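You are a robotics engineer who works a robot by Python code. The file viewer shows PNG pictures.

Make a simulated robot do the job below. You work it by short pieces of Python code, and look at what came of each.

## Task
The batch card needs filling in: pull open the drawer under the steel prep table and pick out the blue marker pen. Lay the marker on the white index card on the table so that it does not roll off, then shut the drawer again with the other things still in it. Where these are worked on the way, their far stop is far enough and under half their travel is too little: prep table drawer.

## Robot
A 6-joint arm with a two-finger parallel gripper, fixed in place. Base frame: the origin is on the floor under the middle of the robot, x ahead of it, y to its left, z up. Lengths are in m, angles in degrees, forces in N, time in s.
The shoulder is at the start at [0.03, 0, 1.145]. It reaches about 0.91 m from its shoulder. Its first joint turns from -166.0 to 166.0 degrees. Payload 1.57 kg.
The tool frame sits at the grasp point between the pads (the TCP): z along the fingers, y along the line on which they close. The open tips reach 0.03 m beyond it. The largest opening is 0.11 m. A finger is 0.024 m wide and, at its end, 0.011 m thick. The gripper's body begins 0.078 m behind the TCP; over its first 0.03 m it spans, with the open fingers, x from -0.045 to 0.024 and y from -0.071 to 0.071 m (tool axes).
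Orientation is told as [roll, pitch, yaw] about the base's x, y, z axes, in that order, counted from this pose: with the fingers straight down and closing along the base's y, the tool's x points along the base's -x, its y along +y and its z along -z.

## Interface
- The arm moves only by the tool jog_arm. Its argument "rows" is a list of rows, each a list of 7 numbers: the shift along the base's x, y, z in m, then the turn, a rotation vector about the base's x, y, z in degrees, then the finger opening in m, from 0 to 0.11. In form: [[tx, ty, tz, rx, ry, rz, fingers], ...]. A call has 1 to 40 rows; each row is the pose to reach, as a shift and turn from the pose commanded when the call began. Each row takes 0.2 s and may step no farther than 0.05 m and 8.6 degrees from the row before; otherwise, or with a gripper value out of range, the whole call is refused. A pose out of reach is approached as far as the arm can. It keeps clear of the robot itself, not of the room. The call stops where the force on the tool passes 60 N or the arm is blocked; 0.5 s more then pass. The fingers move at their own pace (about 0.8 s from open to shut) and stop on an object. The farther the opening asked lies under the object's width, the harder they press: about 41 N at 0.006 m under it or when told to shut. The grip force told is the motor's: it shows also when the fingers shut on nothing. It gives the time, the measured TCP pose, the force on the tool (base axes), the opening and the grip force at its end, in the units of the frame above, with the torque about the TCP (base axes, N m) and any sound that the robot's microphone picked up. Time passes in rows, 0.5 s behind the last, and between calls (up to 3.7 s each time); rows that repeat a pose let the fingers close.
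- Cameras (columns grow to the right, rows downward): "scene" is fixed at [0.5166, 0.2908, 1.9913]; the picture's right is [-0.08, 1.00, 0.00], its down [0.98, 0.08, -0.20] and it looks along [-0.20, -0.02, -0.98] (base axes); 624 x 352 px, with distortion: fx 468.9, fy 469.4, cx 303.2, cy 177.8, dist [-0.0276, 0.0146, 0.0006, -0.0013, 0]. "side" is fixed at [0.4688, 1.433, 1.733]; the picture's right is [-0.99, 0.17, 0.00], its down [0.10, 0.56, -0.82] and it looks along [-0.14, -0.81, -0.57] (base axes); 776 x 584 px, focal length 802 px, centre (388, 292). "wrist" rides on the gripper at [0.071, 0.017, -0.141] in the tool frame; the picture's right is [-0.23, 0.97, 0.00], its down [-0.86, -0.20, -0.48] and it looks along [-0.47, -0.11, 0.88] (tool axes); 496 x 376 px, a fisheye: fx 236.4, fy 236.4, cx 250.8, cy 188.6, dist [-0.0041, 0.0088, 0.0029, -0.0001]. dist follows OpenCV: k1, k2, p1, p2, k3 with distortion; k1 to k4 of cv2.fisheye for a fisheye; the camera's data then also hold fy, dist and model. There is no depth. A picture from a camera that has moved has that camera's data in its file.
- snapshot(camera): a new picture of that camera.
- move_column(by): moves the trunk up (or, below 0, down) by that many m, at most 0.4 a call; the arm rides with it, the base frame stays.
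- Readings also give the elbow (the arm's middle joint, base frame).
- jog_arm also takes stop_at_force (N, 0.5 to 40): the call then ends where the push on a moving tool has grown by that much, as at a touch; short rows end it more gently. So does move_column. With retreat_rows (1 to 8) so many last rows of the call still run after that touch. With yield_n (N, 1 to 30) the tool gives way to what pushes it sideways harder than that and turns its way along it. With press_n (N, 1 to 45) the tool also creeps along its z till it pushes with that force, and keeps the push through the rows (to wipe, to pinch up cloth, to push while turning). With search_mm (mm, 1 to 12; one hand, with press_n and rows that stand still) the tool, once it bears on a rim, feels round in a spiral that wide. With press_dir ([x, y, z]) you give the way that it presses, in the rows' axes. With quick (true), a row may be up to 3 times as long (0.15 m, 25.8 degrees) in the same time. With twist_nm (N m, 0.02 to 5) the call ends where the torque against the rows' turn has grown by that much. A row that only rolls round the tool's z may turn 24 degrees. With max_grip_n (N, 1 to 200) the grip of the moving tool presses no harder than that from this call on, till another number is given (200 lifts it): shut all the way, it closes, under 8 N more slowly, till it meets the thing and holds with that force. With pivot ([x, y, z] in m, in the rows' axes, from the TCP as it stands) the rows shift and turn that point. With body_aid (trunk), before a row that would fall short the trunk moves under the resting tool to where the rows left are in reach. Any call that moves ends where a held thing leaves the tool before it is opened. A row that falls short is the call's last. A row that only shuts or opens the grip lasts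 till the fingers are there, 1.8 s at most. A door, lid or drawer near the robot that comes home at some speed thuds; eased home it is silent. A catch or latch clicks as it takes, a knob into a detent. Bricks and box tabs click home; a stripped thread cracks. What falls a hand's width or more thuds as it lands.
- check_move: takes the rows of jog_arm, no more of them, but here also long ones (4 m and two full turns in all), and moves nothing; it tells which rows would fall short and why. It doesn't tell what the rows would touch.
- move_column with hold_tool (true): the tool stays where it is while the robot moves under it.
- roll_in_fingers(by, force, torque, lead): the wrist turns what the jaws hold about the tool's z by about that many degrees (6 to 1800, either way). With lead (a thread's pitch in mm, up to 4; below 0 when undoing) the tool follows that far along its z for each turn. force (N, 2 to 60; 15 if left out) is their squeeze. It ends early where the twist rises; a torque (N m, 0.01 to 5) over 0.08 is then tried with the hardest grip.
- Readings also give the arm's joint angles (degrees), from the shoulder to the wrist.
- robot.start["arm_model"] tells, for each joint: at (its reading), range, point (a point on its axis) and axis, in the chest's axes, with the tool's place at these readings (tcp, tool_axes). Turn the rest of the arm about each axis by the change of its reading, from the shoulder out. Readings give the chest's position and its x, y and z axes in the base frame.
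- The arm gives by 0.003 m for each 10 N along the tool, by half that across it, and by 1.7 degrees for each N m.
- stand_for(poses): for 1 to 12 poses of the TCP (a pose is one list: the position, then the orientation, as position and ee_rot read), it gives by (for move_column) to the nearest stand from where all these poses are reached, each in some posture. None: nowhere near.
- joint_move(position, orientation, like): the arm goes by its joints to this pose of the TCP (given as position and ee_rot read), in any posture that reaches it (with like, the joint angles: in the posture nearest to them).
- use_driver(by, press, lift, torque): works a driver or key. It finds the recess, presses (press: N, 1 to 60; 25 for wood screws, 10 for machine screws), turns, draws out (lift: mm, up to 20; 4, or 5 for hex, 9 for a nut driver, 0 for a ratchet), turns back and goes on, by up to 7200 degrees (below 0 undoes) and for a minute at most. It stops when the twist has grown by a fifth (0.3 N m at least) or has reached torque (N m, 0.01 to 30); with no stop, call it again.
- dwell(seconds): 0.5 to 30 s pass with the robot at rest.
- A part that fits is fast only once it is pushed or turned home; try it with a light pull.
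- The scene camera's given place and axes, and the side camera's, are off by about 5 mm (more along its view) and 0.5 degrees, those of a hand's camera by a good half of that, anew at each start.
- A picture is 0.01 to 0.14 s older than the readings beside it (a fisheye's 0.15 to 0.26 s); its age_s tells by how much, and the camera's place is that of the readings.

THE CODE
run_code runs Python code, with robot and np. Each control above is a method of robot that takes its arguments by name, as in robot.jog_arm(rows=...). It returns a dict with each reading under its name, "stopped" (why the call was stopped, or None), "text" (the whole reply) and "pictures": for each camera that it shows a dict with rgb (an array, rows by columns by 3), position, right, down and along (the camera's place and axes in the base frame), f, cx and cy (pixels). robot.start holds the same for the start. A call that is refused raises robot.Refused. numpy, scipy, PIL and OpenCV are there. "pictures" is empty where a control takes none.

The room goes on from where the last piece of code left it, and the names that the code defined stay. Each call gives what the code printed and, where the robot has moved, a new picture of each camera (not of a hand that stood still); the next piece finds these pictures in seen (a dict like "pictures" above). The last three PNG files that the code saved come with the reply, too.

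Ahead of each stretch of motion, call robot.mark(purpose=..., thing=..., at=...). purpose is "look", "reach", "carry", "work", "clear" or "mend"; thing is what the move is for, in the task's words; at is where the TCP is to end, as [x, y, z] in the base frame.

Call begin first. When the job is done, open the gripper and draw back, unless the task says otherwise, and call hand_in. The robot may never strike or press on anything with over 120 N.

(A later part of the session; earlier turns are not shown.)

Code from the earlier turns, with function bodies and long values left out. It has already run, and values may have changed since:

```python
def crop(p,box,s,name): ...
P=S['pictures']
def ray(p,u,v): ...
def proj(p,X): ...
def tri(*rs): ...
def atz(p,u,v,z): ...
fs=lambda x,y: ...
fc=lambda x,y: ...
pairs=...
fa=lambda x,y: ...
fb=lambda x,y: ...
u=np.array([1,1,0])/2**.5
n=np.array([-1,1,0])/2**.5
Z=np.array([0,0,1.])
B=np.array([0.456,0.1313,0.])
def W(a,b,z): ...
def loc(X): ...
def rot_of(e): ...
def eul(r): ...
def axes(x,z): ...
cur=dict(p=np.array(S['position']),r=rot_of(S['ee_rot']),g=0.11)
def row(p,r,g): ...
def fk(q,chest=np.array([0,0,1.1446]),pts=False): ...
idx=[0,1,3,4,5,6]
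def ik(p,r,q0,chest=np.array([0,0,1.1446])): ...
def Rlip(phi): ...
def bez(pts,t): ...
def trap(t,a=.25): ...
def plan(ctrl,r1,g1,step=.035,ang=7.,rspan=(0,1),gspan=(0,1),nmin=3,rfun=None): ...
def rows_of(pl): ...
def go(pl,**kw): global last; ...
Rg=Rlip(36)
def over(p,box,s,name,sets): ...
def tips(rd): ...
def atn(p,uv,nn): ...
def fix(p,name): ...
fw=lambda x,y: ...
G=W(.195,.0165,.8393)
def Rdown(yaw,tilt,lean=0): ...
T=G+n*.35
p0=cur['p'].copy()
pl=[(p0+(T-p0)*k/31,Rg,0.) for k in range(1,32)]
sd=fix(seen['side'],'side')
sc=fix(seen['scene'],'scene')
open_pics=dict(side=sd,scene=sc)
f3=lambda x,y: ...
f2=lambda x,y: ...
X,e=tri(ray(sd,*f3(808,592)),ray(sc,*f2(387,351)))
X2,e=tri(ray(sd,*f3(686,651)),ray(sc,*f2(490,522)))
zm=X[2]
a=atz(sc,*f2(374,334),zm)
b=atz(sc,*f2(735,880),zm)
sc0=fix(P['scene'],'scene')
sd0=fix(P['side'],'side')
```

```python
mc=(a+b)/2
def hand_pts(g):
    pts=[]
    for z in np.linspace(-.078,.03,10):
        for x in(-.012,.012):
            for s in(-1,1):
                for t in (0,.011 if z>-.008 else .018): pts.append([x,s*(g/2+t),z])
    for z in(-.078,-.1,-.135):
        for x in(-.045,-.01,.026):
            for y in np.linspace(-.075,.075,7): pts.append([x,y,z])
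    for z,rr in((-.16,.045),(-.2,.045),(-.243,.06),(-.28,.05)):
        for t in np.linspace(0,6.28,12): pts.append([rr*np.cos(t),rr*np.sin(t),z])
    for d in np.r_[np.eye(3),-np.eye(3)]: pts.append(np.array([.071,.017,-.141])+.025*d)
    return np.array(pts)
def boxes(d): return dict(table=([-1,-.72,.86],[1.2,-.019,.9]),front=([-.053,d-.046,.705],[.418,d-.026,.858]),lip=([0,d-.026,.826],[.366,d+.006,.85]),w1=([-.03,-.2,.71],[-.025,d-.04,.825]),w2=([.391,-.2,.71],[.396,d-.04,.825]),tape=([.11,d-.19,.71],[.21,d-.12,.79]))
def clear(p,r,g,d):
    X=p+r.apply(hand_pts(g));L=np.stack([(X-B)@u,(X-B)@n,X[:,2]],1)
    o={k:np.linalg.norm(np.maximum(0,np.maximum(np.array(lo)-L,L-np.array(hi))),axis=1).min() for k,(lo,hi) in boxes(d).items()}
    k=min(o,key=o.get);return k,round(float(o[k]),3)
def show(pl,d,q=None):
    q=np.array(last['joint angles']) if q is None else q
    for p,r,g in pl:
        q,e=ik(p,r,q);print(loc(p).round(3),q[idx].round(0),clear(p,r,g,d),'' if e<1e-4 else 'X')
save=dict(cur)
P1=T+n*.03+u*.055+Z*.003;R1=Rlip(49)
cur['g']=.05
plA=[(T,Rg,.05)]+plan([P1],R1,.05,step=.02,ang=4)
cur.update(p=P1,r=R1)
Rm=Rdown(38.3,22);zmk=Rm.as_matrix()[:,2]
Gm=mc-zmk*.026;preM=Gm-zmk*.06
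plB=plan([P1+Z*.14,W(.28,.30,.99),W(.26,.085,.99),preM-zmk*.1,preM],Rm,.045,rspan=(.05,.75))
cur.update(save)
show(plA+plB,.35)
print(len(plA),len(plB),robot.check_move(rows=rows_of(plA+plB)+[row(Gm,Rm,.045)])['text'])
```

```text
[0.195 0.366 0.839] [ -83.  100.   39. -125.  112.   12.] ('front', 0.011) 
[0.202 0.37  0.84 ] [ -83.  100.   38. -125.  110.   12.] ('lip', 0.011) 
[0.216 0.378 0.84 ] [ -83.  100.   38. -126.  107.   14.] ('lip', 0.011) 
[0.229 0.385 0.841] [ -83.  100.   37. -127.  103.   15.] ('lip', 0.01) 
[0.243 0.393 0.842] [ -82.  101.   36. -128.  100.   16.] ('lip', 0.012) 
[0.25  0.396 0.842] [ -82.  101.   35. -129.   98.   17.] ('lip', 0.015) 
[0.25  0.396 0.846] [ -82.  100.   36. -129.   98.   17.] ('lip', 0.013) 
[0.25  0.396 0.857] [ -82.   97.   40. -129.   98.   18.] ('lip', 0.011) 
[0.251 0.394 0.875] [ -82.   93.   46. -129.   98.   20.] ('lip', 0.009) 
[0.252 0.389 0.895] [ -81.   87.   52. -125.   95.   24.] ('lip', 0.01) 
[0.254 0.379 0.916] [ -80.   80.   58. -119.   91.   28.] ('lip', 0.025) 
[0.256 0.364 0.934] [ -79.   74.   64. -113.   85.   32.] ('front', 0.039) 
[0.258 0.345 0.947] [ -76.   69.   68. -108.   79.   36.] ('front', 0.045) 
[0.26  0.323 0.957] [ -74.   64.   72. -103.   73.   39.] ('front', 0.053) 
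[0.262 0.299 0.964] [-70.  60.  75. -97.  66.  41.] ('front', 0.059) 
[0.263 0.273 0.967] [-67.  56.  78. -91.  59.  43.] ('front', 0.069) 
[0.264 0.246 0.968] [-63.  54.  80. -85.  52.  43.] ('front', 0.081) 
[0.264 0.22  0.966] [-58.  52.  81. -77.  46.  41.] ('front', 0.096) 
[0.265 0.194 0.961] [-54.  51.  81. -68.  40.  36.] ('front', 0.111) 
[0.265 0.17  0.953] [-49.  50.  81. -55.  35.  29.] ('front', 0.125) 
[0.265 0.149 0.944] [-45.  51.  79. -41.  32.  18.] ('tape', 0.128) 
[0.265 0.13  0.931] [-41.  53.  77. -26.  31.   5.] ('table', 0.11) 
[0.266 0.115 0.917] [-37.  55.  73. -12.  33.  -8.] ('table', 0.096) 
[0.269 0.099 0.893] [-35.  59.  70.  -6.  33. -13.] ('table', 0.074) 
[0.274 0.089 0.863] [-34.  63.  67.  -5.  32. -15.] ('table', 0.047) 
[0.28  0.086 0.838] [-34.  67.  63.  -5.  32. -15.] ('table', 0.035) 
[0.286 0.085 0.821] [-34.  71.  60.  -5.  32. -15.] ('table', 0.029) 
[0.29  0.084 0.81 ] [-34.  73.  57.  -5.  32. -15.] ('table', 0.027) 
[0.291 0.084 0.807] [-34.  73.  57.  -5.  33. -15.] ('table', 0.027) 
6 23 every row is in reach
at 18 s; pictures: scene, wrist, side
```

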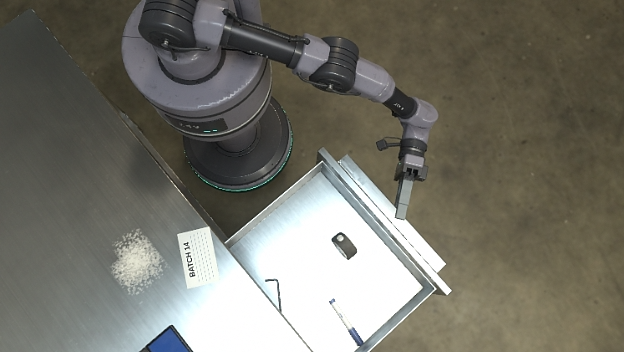

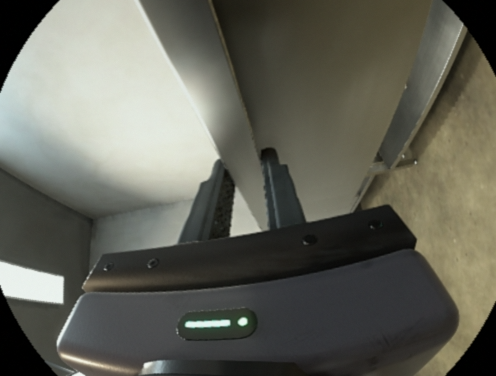

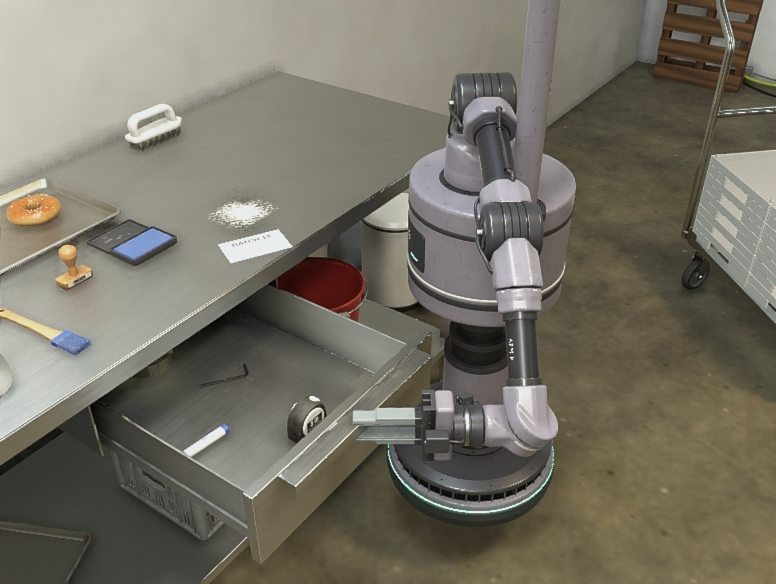

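```python
robot.mark(purpose='clear',thing='prep table drawer',at=P1.tolist())
go(plA)
if not last['stopped'] and np.linalg.norm(np.array(last['position'])-P1)<.004:
    plB=plan([P1+Z*.15+n*.008+u*.008,W(.28,.31,.99),W(.26,.085,.98),preM-zmk*.1,preM],Rm,.045,rspan=(.06,.75))
    robot.mark(purpose='reach',thing='blue marker pen',at=Gm.tolist())
    go(plB)
```

```text
t: 20.1
position: [0.3511, 0.5887, 0.8419]
ee_rot: [-90.2, 0.1, 93.6]
force: [-0.5, 0.1, -0.1]
ft_torque: [0.0, -0.02, -0.02]
finger_gap: 0.0496
gripper_force: 0.0
joint angles: [-82.2, 101.9, 0.0, 33.0, -128.5, 98.6, 15.2]
elbow: [0.0747, 0.3233, 1.0359]
joints allow a turn about the tool's z of: [150.0, -190.0]
trunk travel left (down, up): [-0.138, 0.452]
chest position: [-0.0005, -0.0003, 1.1446]
chest axes: [[1.0, 0.0, 0.0], [0.0, 1.0, 0.0], [0.0, 0.0, 1.0]]
loc [0.2493 0.3976 0.8419] cmd [0.25   0.3965 0.8423] F(u,n,z) [-0.2828  0.4243 -0.1   ]
t: 25.0
position: [0.6012, 0.3964, 0.8071]
ee_rot: [0.0, -22.2, 38.1]
force: [-0.2, 0.7, 0.2]
ft_torque: [-0.01, -0.04, -0.02]
finger_gap: 0.0464
gripper_force: 0.1
joint angles: [-34.2, 73.2, 0.0, 57.2, -5.0, 31.9, -14.5]
elbow: [0.3129, 0.1893, 1.2092]
joints allow a turn about the tool's z of: [180.0, -150.0]
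trunk travel left (down, up): [-0.138, 0.452]
chest position: [-0.0005, -0.0003, 1.1446]
chest axes: [[1.0, 0.0, 0.0], [0.0, 1.0, 0.0], [0.0, 0.0, 1.0]]
loc [0.2901 0.0848 0.8071] cmd [0.2912 0.0839 0.8071] F(u,n,z) [0.3536 0.6364 0.2   ]
at 25 s; pictures: scene, wrist, side
```

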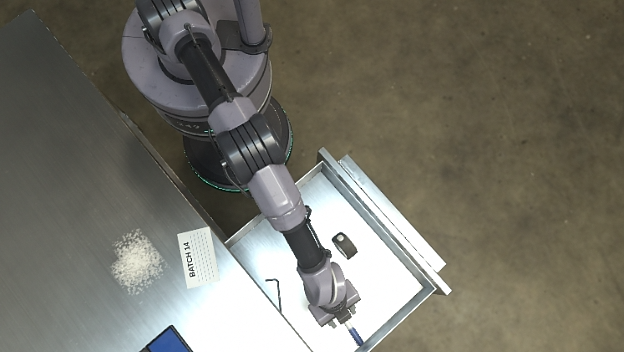

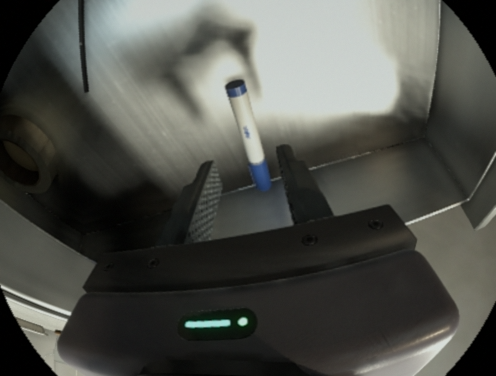

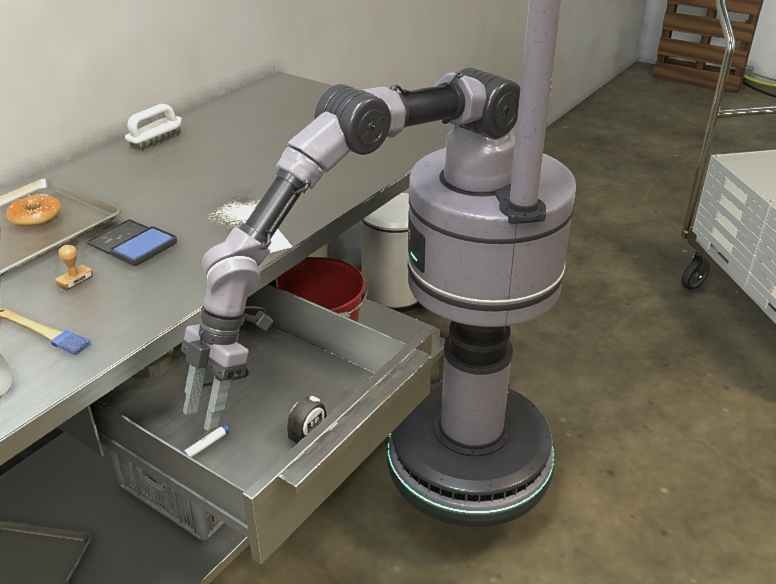

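```python
w=robot.snapshot(camera='wrist')['pictures']['wrist']
sd=fix(seen['side'],'side');sc=fix(seen['scene'],'scene')
sets=[([a+(b-a)*t for t in np.linspace(0,1,5)],'red'),(tips(last),'magenta')]
over(w,(170,60,330,220),7,'a.png',sets)
over(sd,(160,380,250,470),11,'c.png',sets)
over(sc,(300,272,400,352),12,'b.png',sets)
```

```text
at 25 s; pictures: a.png, c.png, b.png
```

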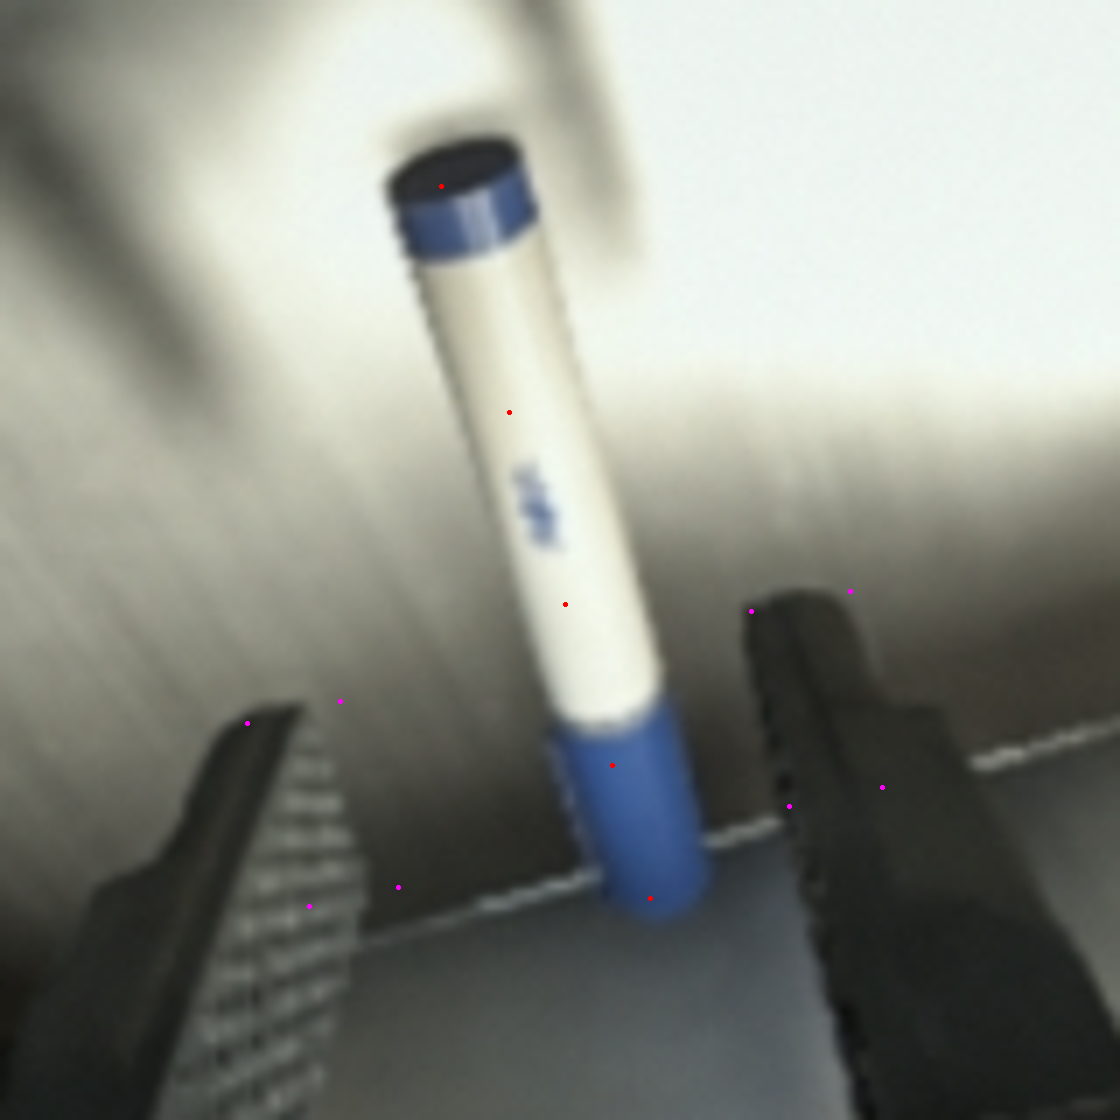

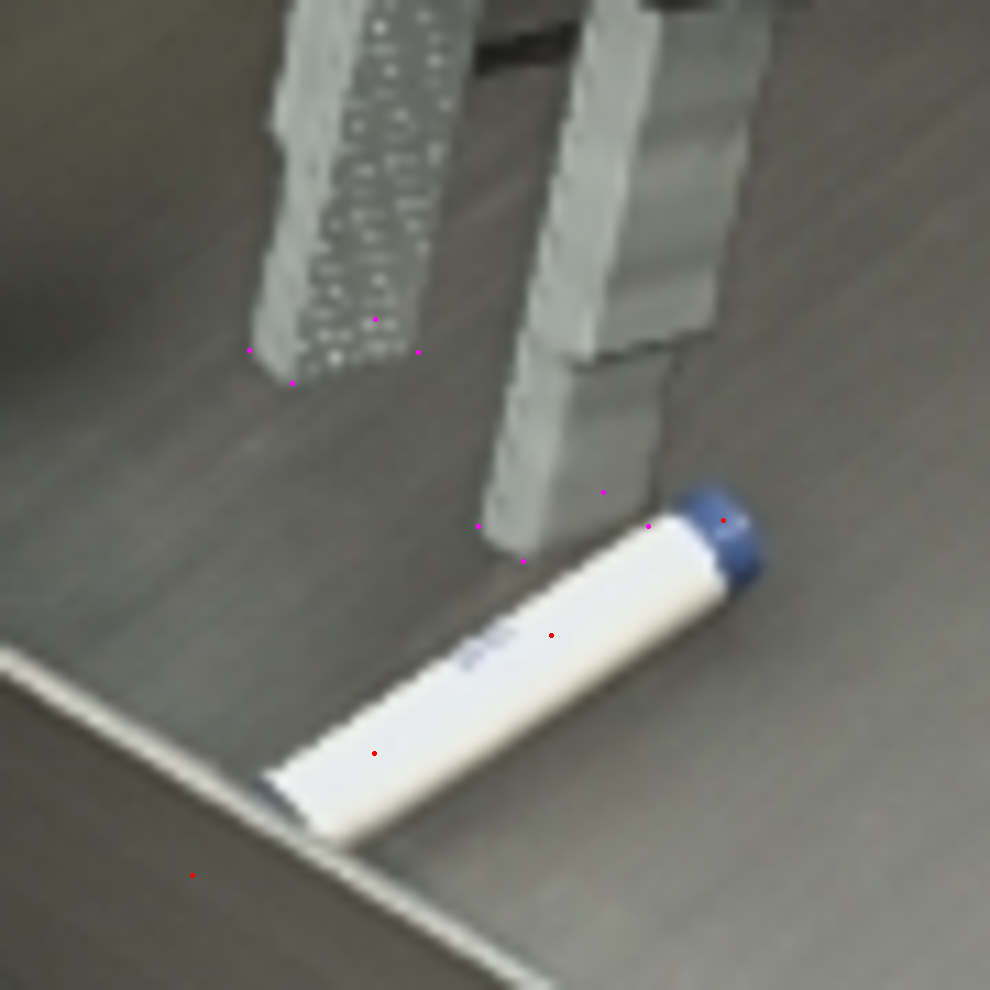

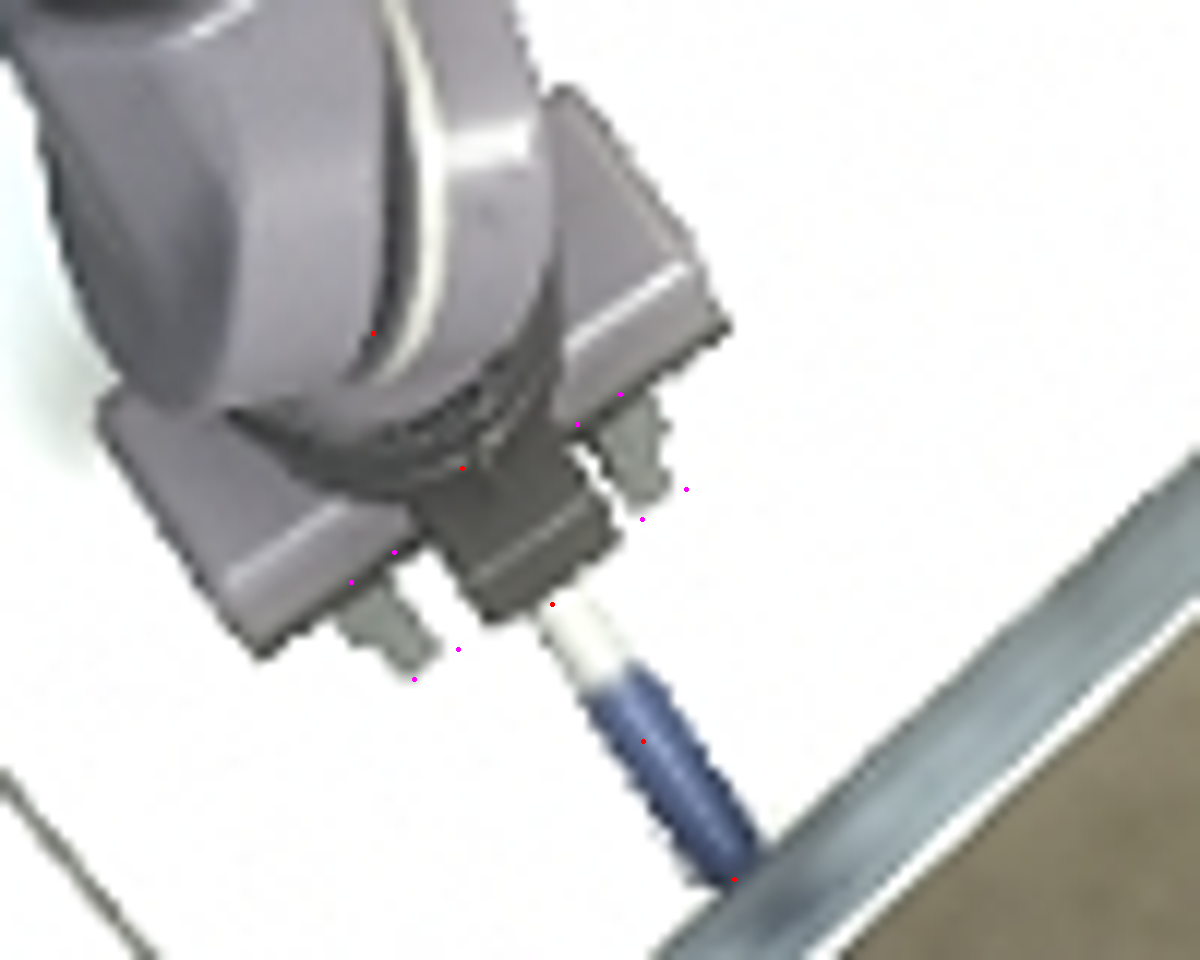

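```python
fw=lambda x,y:(170+x/7-.5,60+y/7-.5)
f4=lambda x,y:(160+x/11-.5,380+y/11-.5)
for off in (0,12,20):
    rw=ray(w,*fw(454+off,171));rs=ray(sd,*f4(736,528));rc=ray(open_pics['scene'],*f2(374+10,334+2))
    print(off,[ (loc(x),e) for x,e in (tri(rw,rs),tri(rw,rc),tri(rs,rc),tri(rw,rs,rc))])
    rw=ray(w,*fw(537+off,508));rs=ray(sd,*f4(487,645));rc=ray(open_pics['scene'],*f2(500,524))
    print('  logo',[ (loc(x),e) for x,e in (tri(rw,rs),tri(rw,rc),tri(rs,rc),tri(rw,rs,rc))])
print(np.linalg.norm(atz(w,*fw(387,188),.727)-atz(w,*fw(521,153),.727)))
a2=atz(w,*fw(466,171),.727);b2=atz(w,*fw(672,885),.728);print(loc(a2),loc(b2),np.degrees(np.arctan2(*(b2-a2)[1::-1])))
```

```text
0 [(array([0.2543, 0.0902, 0.7262]), [0.0, 0.0]), (array([0.2574, 0.0894, 0.7194]), [0.0003, 0.0003]), (array([0.256 , 0.0904, 0.7274]), [0.0012, 0.0012]), (array([0.2553, 0.09  , 0.7262]), [0.0009, 0.0009, 0.0017])]
  logo [(array([0.3006, 0.0833, 0.734 ]), [0.0003, 0.0003]), (array([0.3027, 0.0827, 0.7308]), [0.0002, 0.0002]), (array([0.3016, 0.083 , 0.7347]), [0.0007, 0.0007]), (array([0.3013, 0.083 , 0.7339]), [0.0007, 0.0006, 0.0011])]
12 [(array([0.2547, 0.0912, 0.727 ]), [0.0004, 0.0004]), (array([0.2577, 0.0901, 0.7193]), [0.0005, 0.0005]), (array([0.256 , 0.0904, 0.7274]), [0.0012, 0.0012]), (array([0.2555, 0.0906, 0.7266]), [0.0012, 0.0008, 0.0017])]
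  logo [(array([0.301 , 0.0844, 0.7348]), [0.0007, 0.0007]), (array([0.3029, 0.0835, 0.731 ]), [0.001, 0.001]), (array([0.3016, 0.083 , 0.7347]), [0.0007, 0.0007]), (array([0.3015, 0.0837, 0.7343]), [0.0014, 0.0006, 0.0013])]
20 [(array([0.255 , 0.092 , 0.7275]), [0.0006, 0.0006]), (array([0.2579, 0.0906, 0.7194]), [0.001, 0.001]), (array([0.256 , 0.0904, 0.7274]), [0.0012, 0.0012]), (array([0.2557, 0.091 , 0.7269]), [0.0015, 0.0007, 0.0019])]
  logo [(array([0.3013, 0.0852, 0.7353]), [0.001, 0.001]), (array([0.303 , 0.084 , 0.7312]), [0.0015, 0.0015]), (array([0.3016, 0.083 , 0.7347]), [0.0007, 0.0007]), (array([0.3016, 0.0841, 0.7346]), [0.0019, 0.0006, 0.0017])]
0.016395917334027975
[0.2545 0.0916 0.727 ] [0.3886 0.0768 0.728 ] 38.71751526102148
at 25 s; pictures: none, as the robot has not moved
```

```python
Gm=W(.326,.0822,.7246)-zmk*.03
robot.mark(purpose='reach',thing='blue marker pen',at=Gm.tolist())
pl=plan([Gm],Rm,.036,step=.014)
pl.append((Gm,Rm,0.))
go(pl,max_grip_n=20)
```

```text
t: 27.8
position: [0.6201, 0.4133, 0.7513]
ee_rot: [0.2, -22.0, 38.1]
force: [-0.2, 0.7, 1.4]
ft_torque: [0.0, 0.02, 0.03]
finger_gap: 0.0159
gripper_force: 18.0
joint angles: [-34.5, 87.8, 0.0, 35.5, -7.8, 40.5, -15.9]
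elbow: [0.3156, 0.1939, 1.1234]
joints allow a turn about the tool's z of: [190.0, -150.0]
trunk travel left (down, up): [-0.138, 0.452]
chest position: [-0.0005, -0.0003, 1.1446]
chest axes: [[1.0, 0.0, 0.0], [0.0, 1.0, 0.0], [0.0, 0.0, 1.0]]
loc [0.3154 0.0834 0.7513] cmd [0.3148 0.0835 0.7524] F(u,n,z) [0.3536 0.6364 1.4   ]
at 28 s; pictures: scene, wrist, side
```

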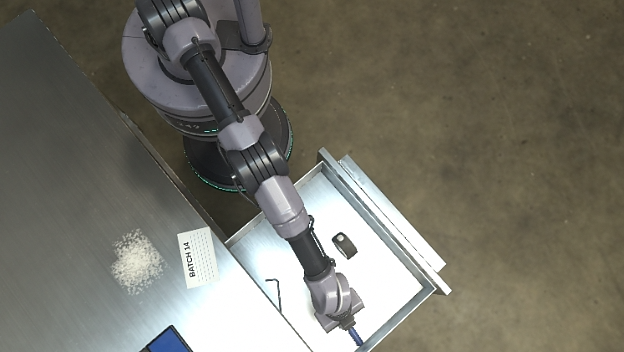

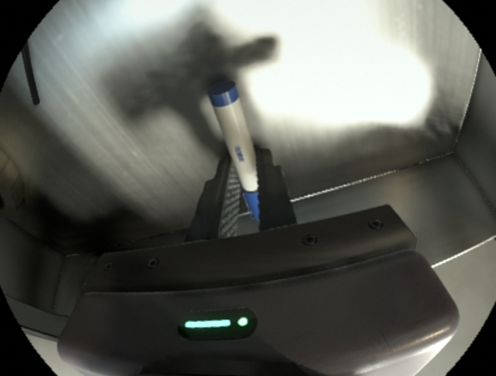

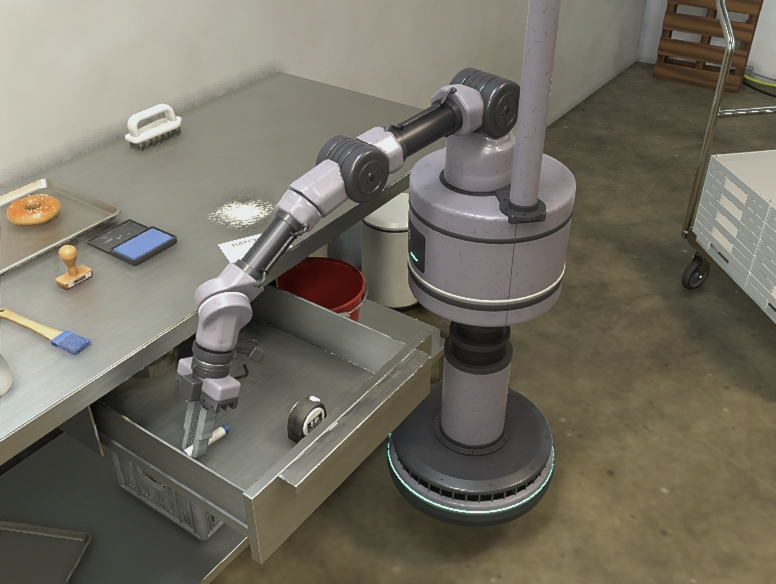

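```python
grasp=last;wg=seen['wrist']
cc=np.array([.4943,.0527,.9005]);cd=np.array([np.cos(np.radians(18)),np.sin(np.radians(18)),0]);cy=np.cross(Z,cd)
Rc=Rdown(18,22)
Pc=cc-cd*.008-cy*.001+Z*.0335
pl=plan([Gm-zmk*.12,W(.25,.09,1.02),W(.10,.03,1.02),Pc+Z*.09,Pc+Z*.015],Rc,0.,step=.032,rspan=(.35,.9))
show(pl,.35)
c=robot.check_move(rows=rows_of(pl)+[row(Pc-Z*.005,Rc,0)])['text'];print(c)
```

```text
[0.314 0.084 0.756] [-35.  87.  37.  -8.  40. -16.] ('table', 0.028) 
[0.31  0.084 0.766] [-35.  84.  42.  -7.  38. -15.] ('table', 0.028) 
[0.304 0.085 0.782] [-34.  79.  48.  -6.  36. -15.] ('table', 0.028) 
[0.295 0.085 0.806] [-34.  74.  55.  -6.  34. -15.] ('table', 0.028) 
[0.285 0.085 0.835] [-34.  69.  61.  -5.  33. -15.] ('table', 0.034) 
[0.272 0.084 0.863] [-34.  63.  67.  -4.  32. -16.] ('table', 0.043) 
[0.258 0.081 0.891] [-33.  58.  73.  -4.  32. -16.] ('table', 0.062) 
[0.241 0.076 0.917] [-32.  53.  78.  -3.  31. -18.] ('table', 0.081) 
[0.221 0.069 0.94 ] [-31.  48.  84.  -2.  31. -20.] ('table', 0.076) 
[0.199 0.06  0.96 ] [-30.  43.  89.  -2.  30. -18.] ('table', 0.073) 
[0.174 0.049 0.976] [-28.  39.  94.  -2.  29. -18.] ('table', 0.072) 
[0.148 0.036 0.988] [-26.  35.  99.  -2.  28. -17.] ('table', 0.071) 
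[0.122 0.022 0.997] [-24.  31. 104.  -1.  27. -18.] ('table', 0.071) 
[0.095 0.007 1.002] [-21.  28. 108.   1.  26. -20.] ('table', 0.072) 
[ 0.068 -0.009  1.004] [-18.  25. 112.   3.  24. -22.] ('table', 0.072) 
[ 0.041 -0.026  1.004] [-15.  23. 116.   5.  22. -25.] ('table', 0.071) 
[ 0.015 -0.043  0.999] [-11.  22. 119.   8.  20. -28.] ('table', 0.067) 
[-0.009 -0.06   0.99 ] [ -8.  22. 122.  13.  18. -32.] ('table', 0.058) 
[-0.026 -0.072  0.977] [ -5.  23. 123.  18.  15. -37.] ('table', 0.045) 
[-0.034 -0.078  0.963] [ -4.  25. 124.  26.  13. -45.] ('table', 0.031) 
[-0.036 -0.08   0.953] [ -3.  26. 125.  32.  11. -51.] ('table', 0.02) 
[-0.036 -0.08   0.949] [ -3.  27. 125.  34.  11. -53.] ('table', 0.017) 
every row is in reach
at 28 s; pictures: scene, wrist, side
```

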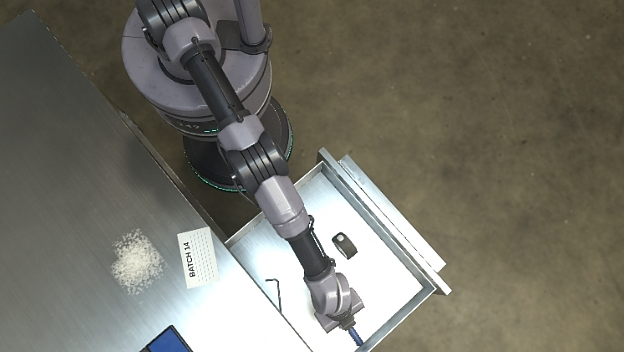

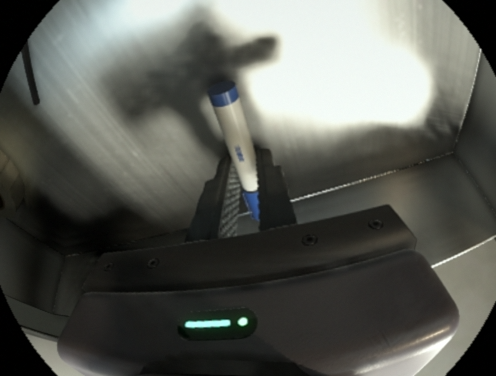

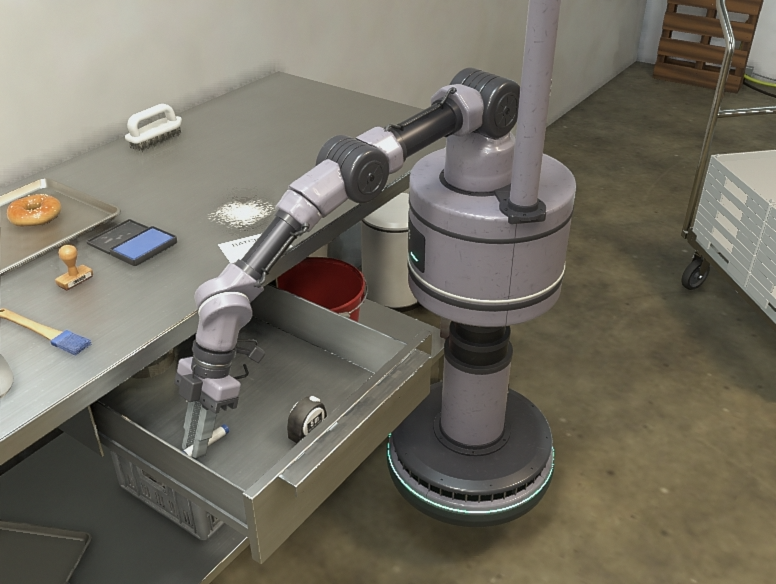

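```python
robot.mark(purpose='carry',thing='blue marker pen',at=Pc.tolist())
go(pl)
w=robot.snapshot(camera='wrist')['pictures']['wrist']
cor=[cc+i*cd*.0635+j*cy*.038 for i in(-1,1) for j in(-1,1)]+[cc]
over(w,(130,30,370,250),5,'a.png',[(cor,'red')])
over(fix(robot.snapshot(camera='side')['pictures']['side'],'side'),(200,180,320,290),8,'c.png',[(cor,'red')])
```

```text
t: 32.5
position: [0.4849, 0.0487, 0.9469]
ee_rot: [0.0, -22.0, 18.2]
force: [0.0, -0.4, -0.1]
ft_torque: [0.0, -0.02, 0.0]
finger_gap: 0.0158
gripper_force: 17.7
joint angles: [-3.3, 26.8, 0.0, 125.0, 36.2, 10.2, -54.9]
elbow: [0.2165, 0.0085, 1.435]
joints allow a turn about the tool's z of: [230.0, -120.0]
trunk travel left (down, up): [-0.138, 0.452]
chest position: [-0.0004, -0.0003, 1.1446]
chest axes: [[1.0, 0.0, -0.0001], [0.0, 1.0, 0.0], [0.0001, 0.0, 1.0]]
loc [-0.038  -0.0788  0.9469] cmd [-0.0361 -0.0799  0.949 ] F(u,n,z) [-0.2828 -0.2828 -0.1   ]
at 33 s; pictures: scene, wrist, side, a.png, c.png
```

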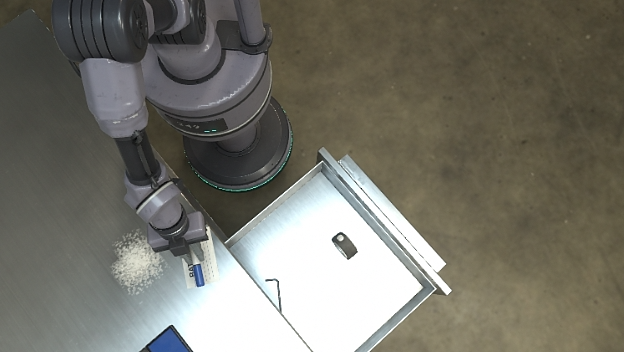

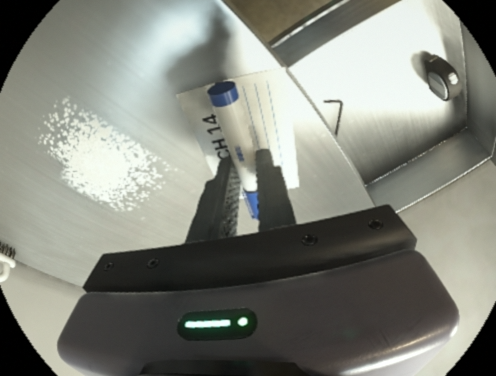

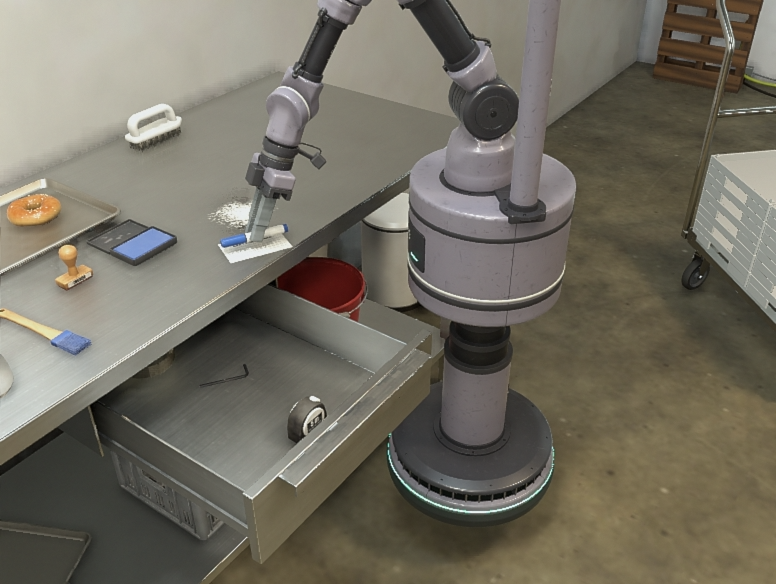

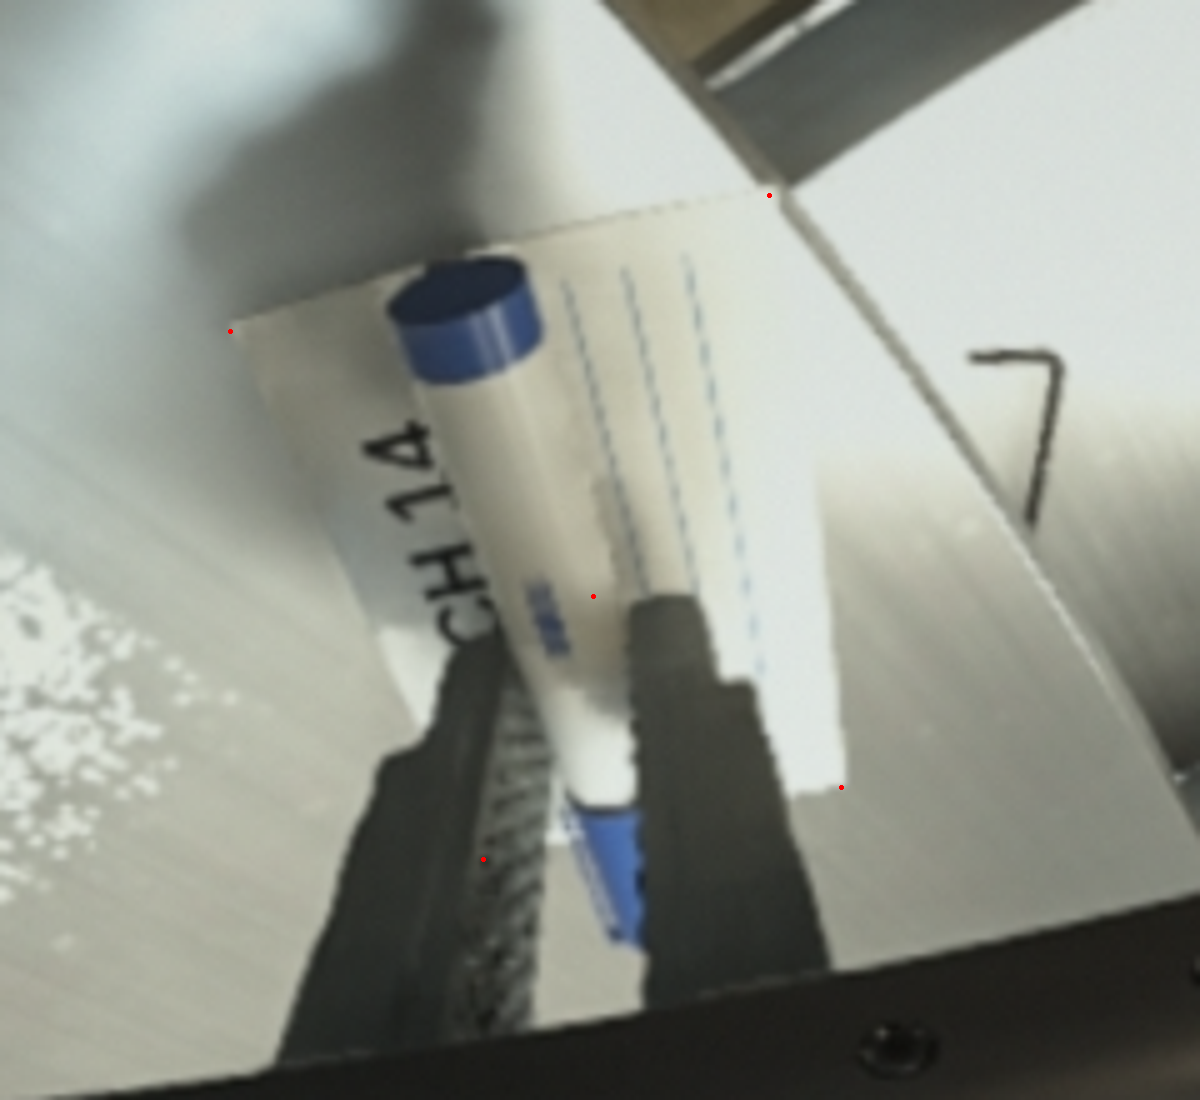

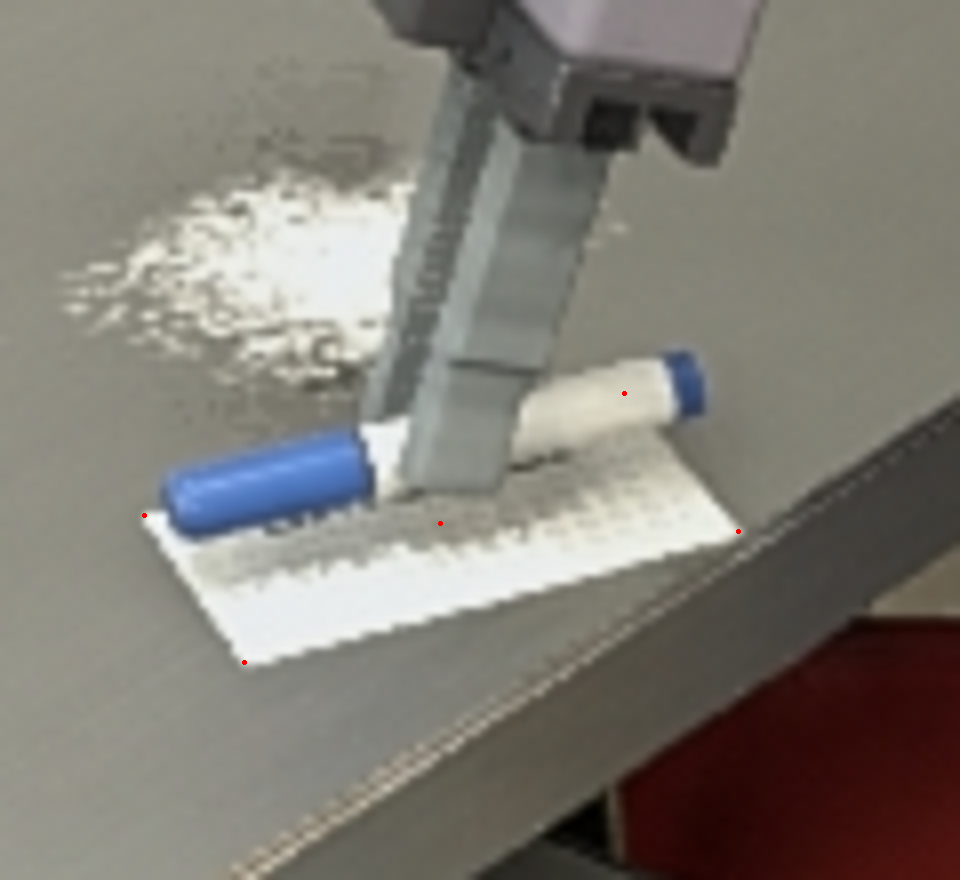

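```python
p0=cur['p'].copy();Pe=Pc+cd*.0015-Z*.002
robot.mark(purpose='carry',thing='blue marker pen',at=Pc.tolist())
fr=np.cumsum([3,3,2.5,2,1.5,1,1,1,1,1])/17
go([(p0+(Pe-p0)*f,Rc,0.) for f in fr],stop_at_force=2)
over(fix(robot.snapshot(camera='side')['pictures']['side'],'side'),(200,180,320,290),8,'c.png',[(cor,'red')])
```

```text
t: 34.6
position: [0.4868, 0.0483, 0.9364]
ee_rot: [0.1, -21.9, 18.2]
force: [-0.3, 0.1, 2.5]
ft_torque: [0.0, 0.01, -0.05]
finger_gap: 0.0158
gripper_force: 17.4
joint angles: [-3.2, 28.7, 0.0, 124.8, 45.0, 8.8, -63.1]
elbow: [0.2269, 0.0112, 1.4273]
joints allow a turn about the tool's z of: [240.0, -110.0]
trunk travel left (down, up): [-0.138, 0.452]
chest position: [-0.0006, -0.0003, 1.1446]
chest axes: [[1.0, 0.0, 0.0001], [0.0, 1.0, 0.0], [-0.0001, 0.0, 1.0]]
stopped in row 8: the force on the tool changed by as much as was asked; the commanded pose now lies on the row's line, as far along as the tool got
loc [-0.0369 -0.0805  0.9364] cmd [-0.0369 -0.0805  0.9364] F(u,n,z) [-0.1414  0.2828  2.5   ]
at 35 s; pictures: scene, wrist, side, c.png
```

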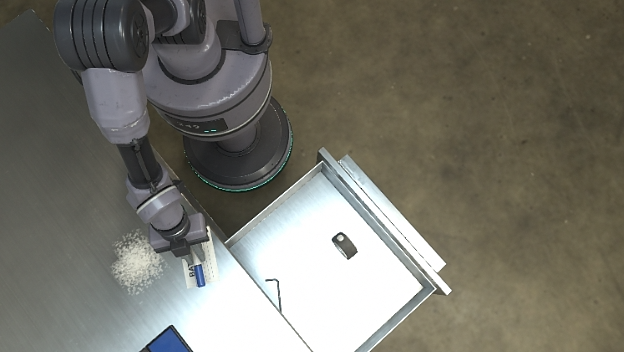

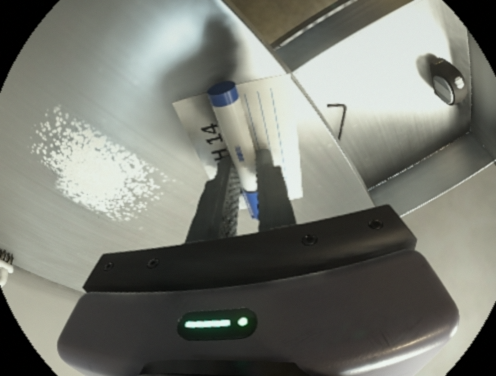

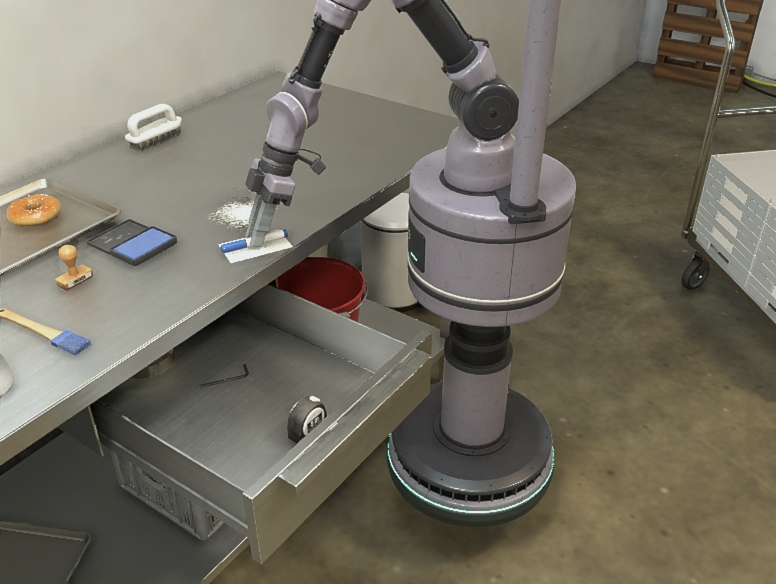

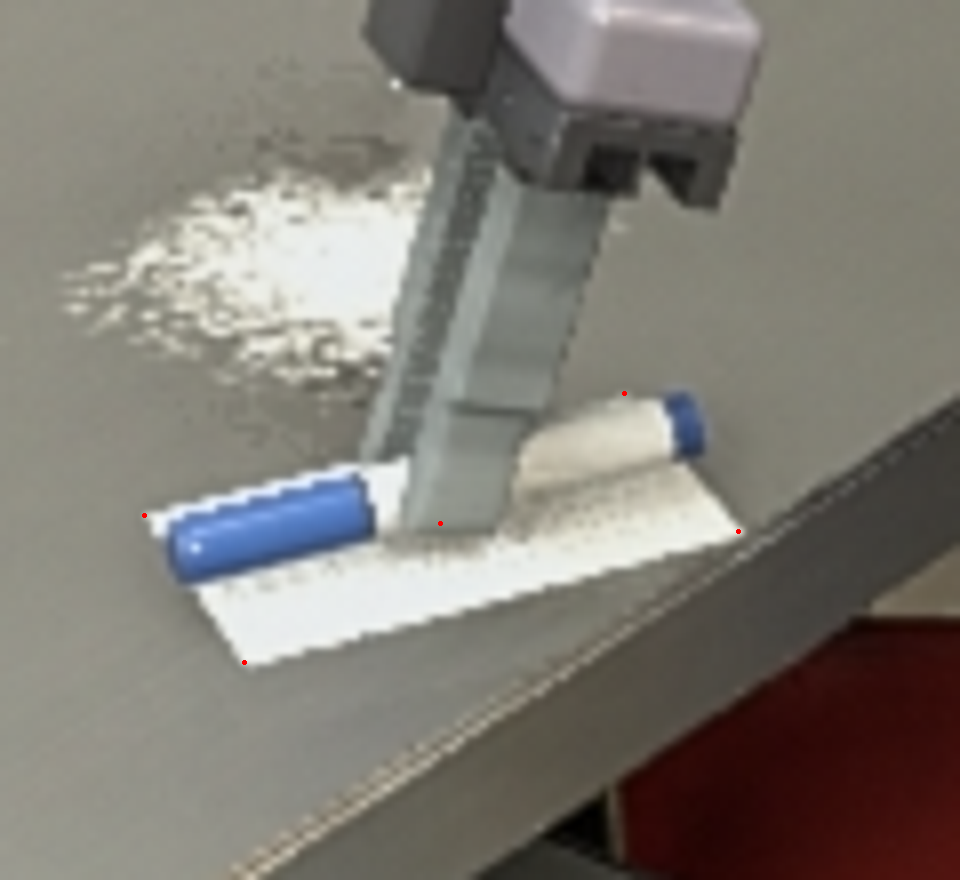

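```python
robot.mark(purpose='clear',thing='blue marker pen',at=cur['p'].tolist())
go([(cur['p'],cur['r'],g) for g in (.02,.026,.034)])
over(robot.snapshot(camera='wrist')['pictures']['wrist'],(130,30,370,250),4,'a.png',[(cor,'red')])
```

```text
t: 36.2
position: [0.4875, 0.0506, 0.9353]
ee_rot: [0.1, -21.9, 18.1]
force: [0.2, 0.2, -0.8]
mean force: [0.18, -0.05, 0.27]
ft_torque: [-0.04, 0.04, -0.01]
finger_gap: 0.0337
gripper_force: 0.1
joint angles: [-3.3, 28.8, 0.0, 124.7, 44.4, 8.7, -62.3]
elbow: [0.2276, 0.011, 1.4294]
joints allow a turn about the tool's z of: [240.0, -110.0]
trunk travel left (down, up): [-0.138, 0.452]
chest position: [-0.0005, -0.0003, 1.1446]
chest axes: [[1.0, 0.0, 0.0], [0.0, 1.0, 0.0], [0.0, 0.0, 1.0]]
loc [-0.0348 -0.0793  0.9353] cmd [-0.0369 -0.0805  0.9364] F(u,n,z) [ 0.2828 -0.     -0.8   ]
at 36 s; pictures: scene, wrist, side, a.png
```

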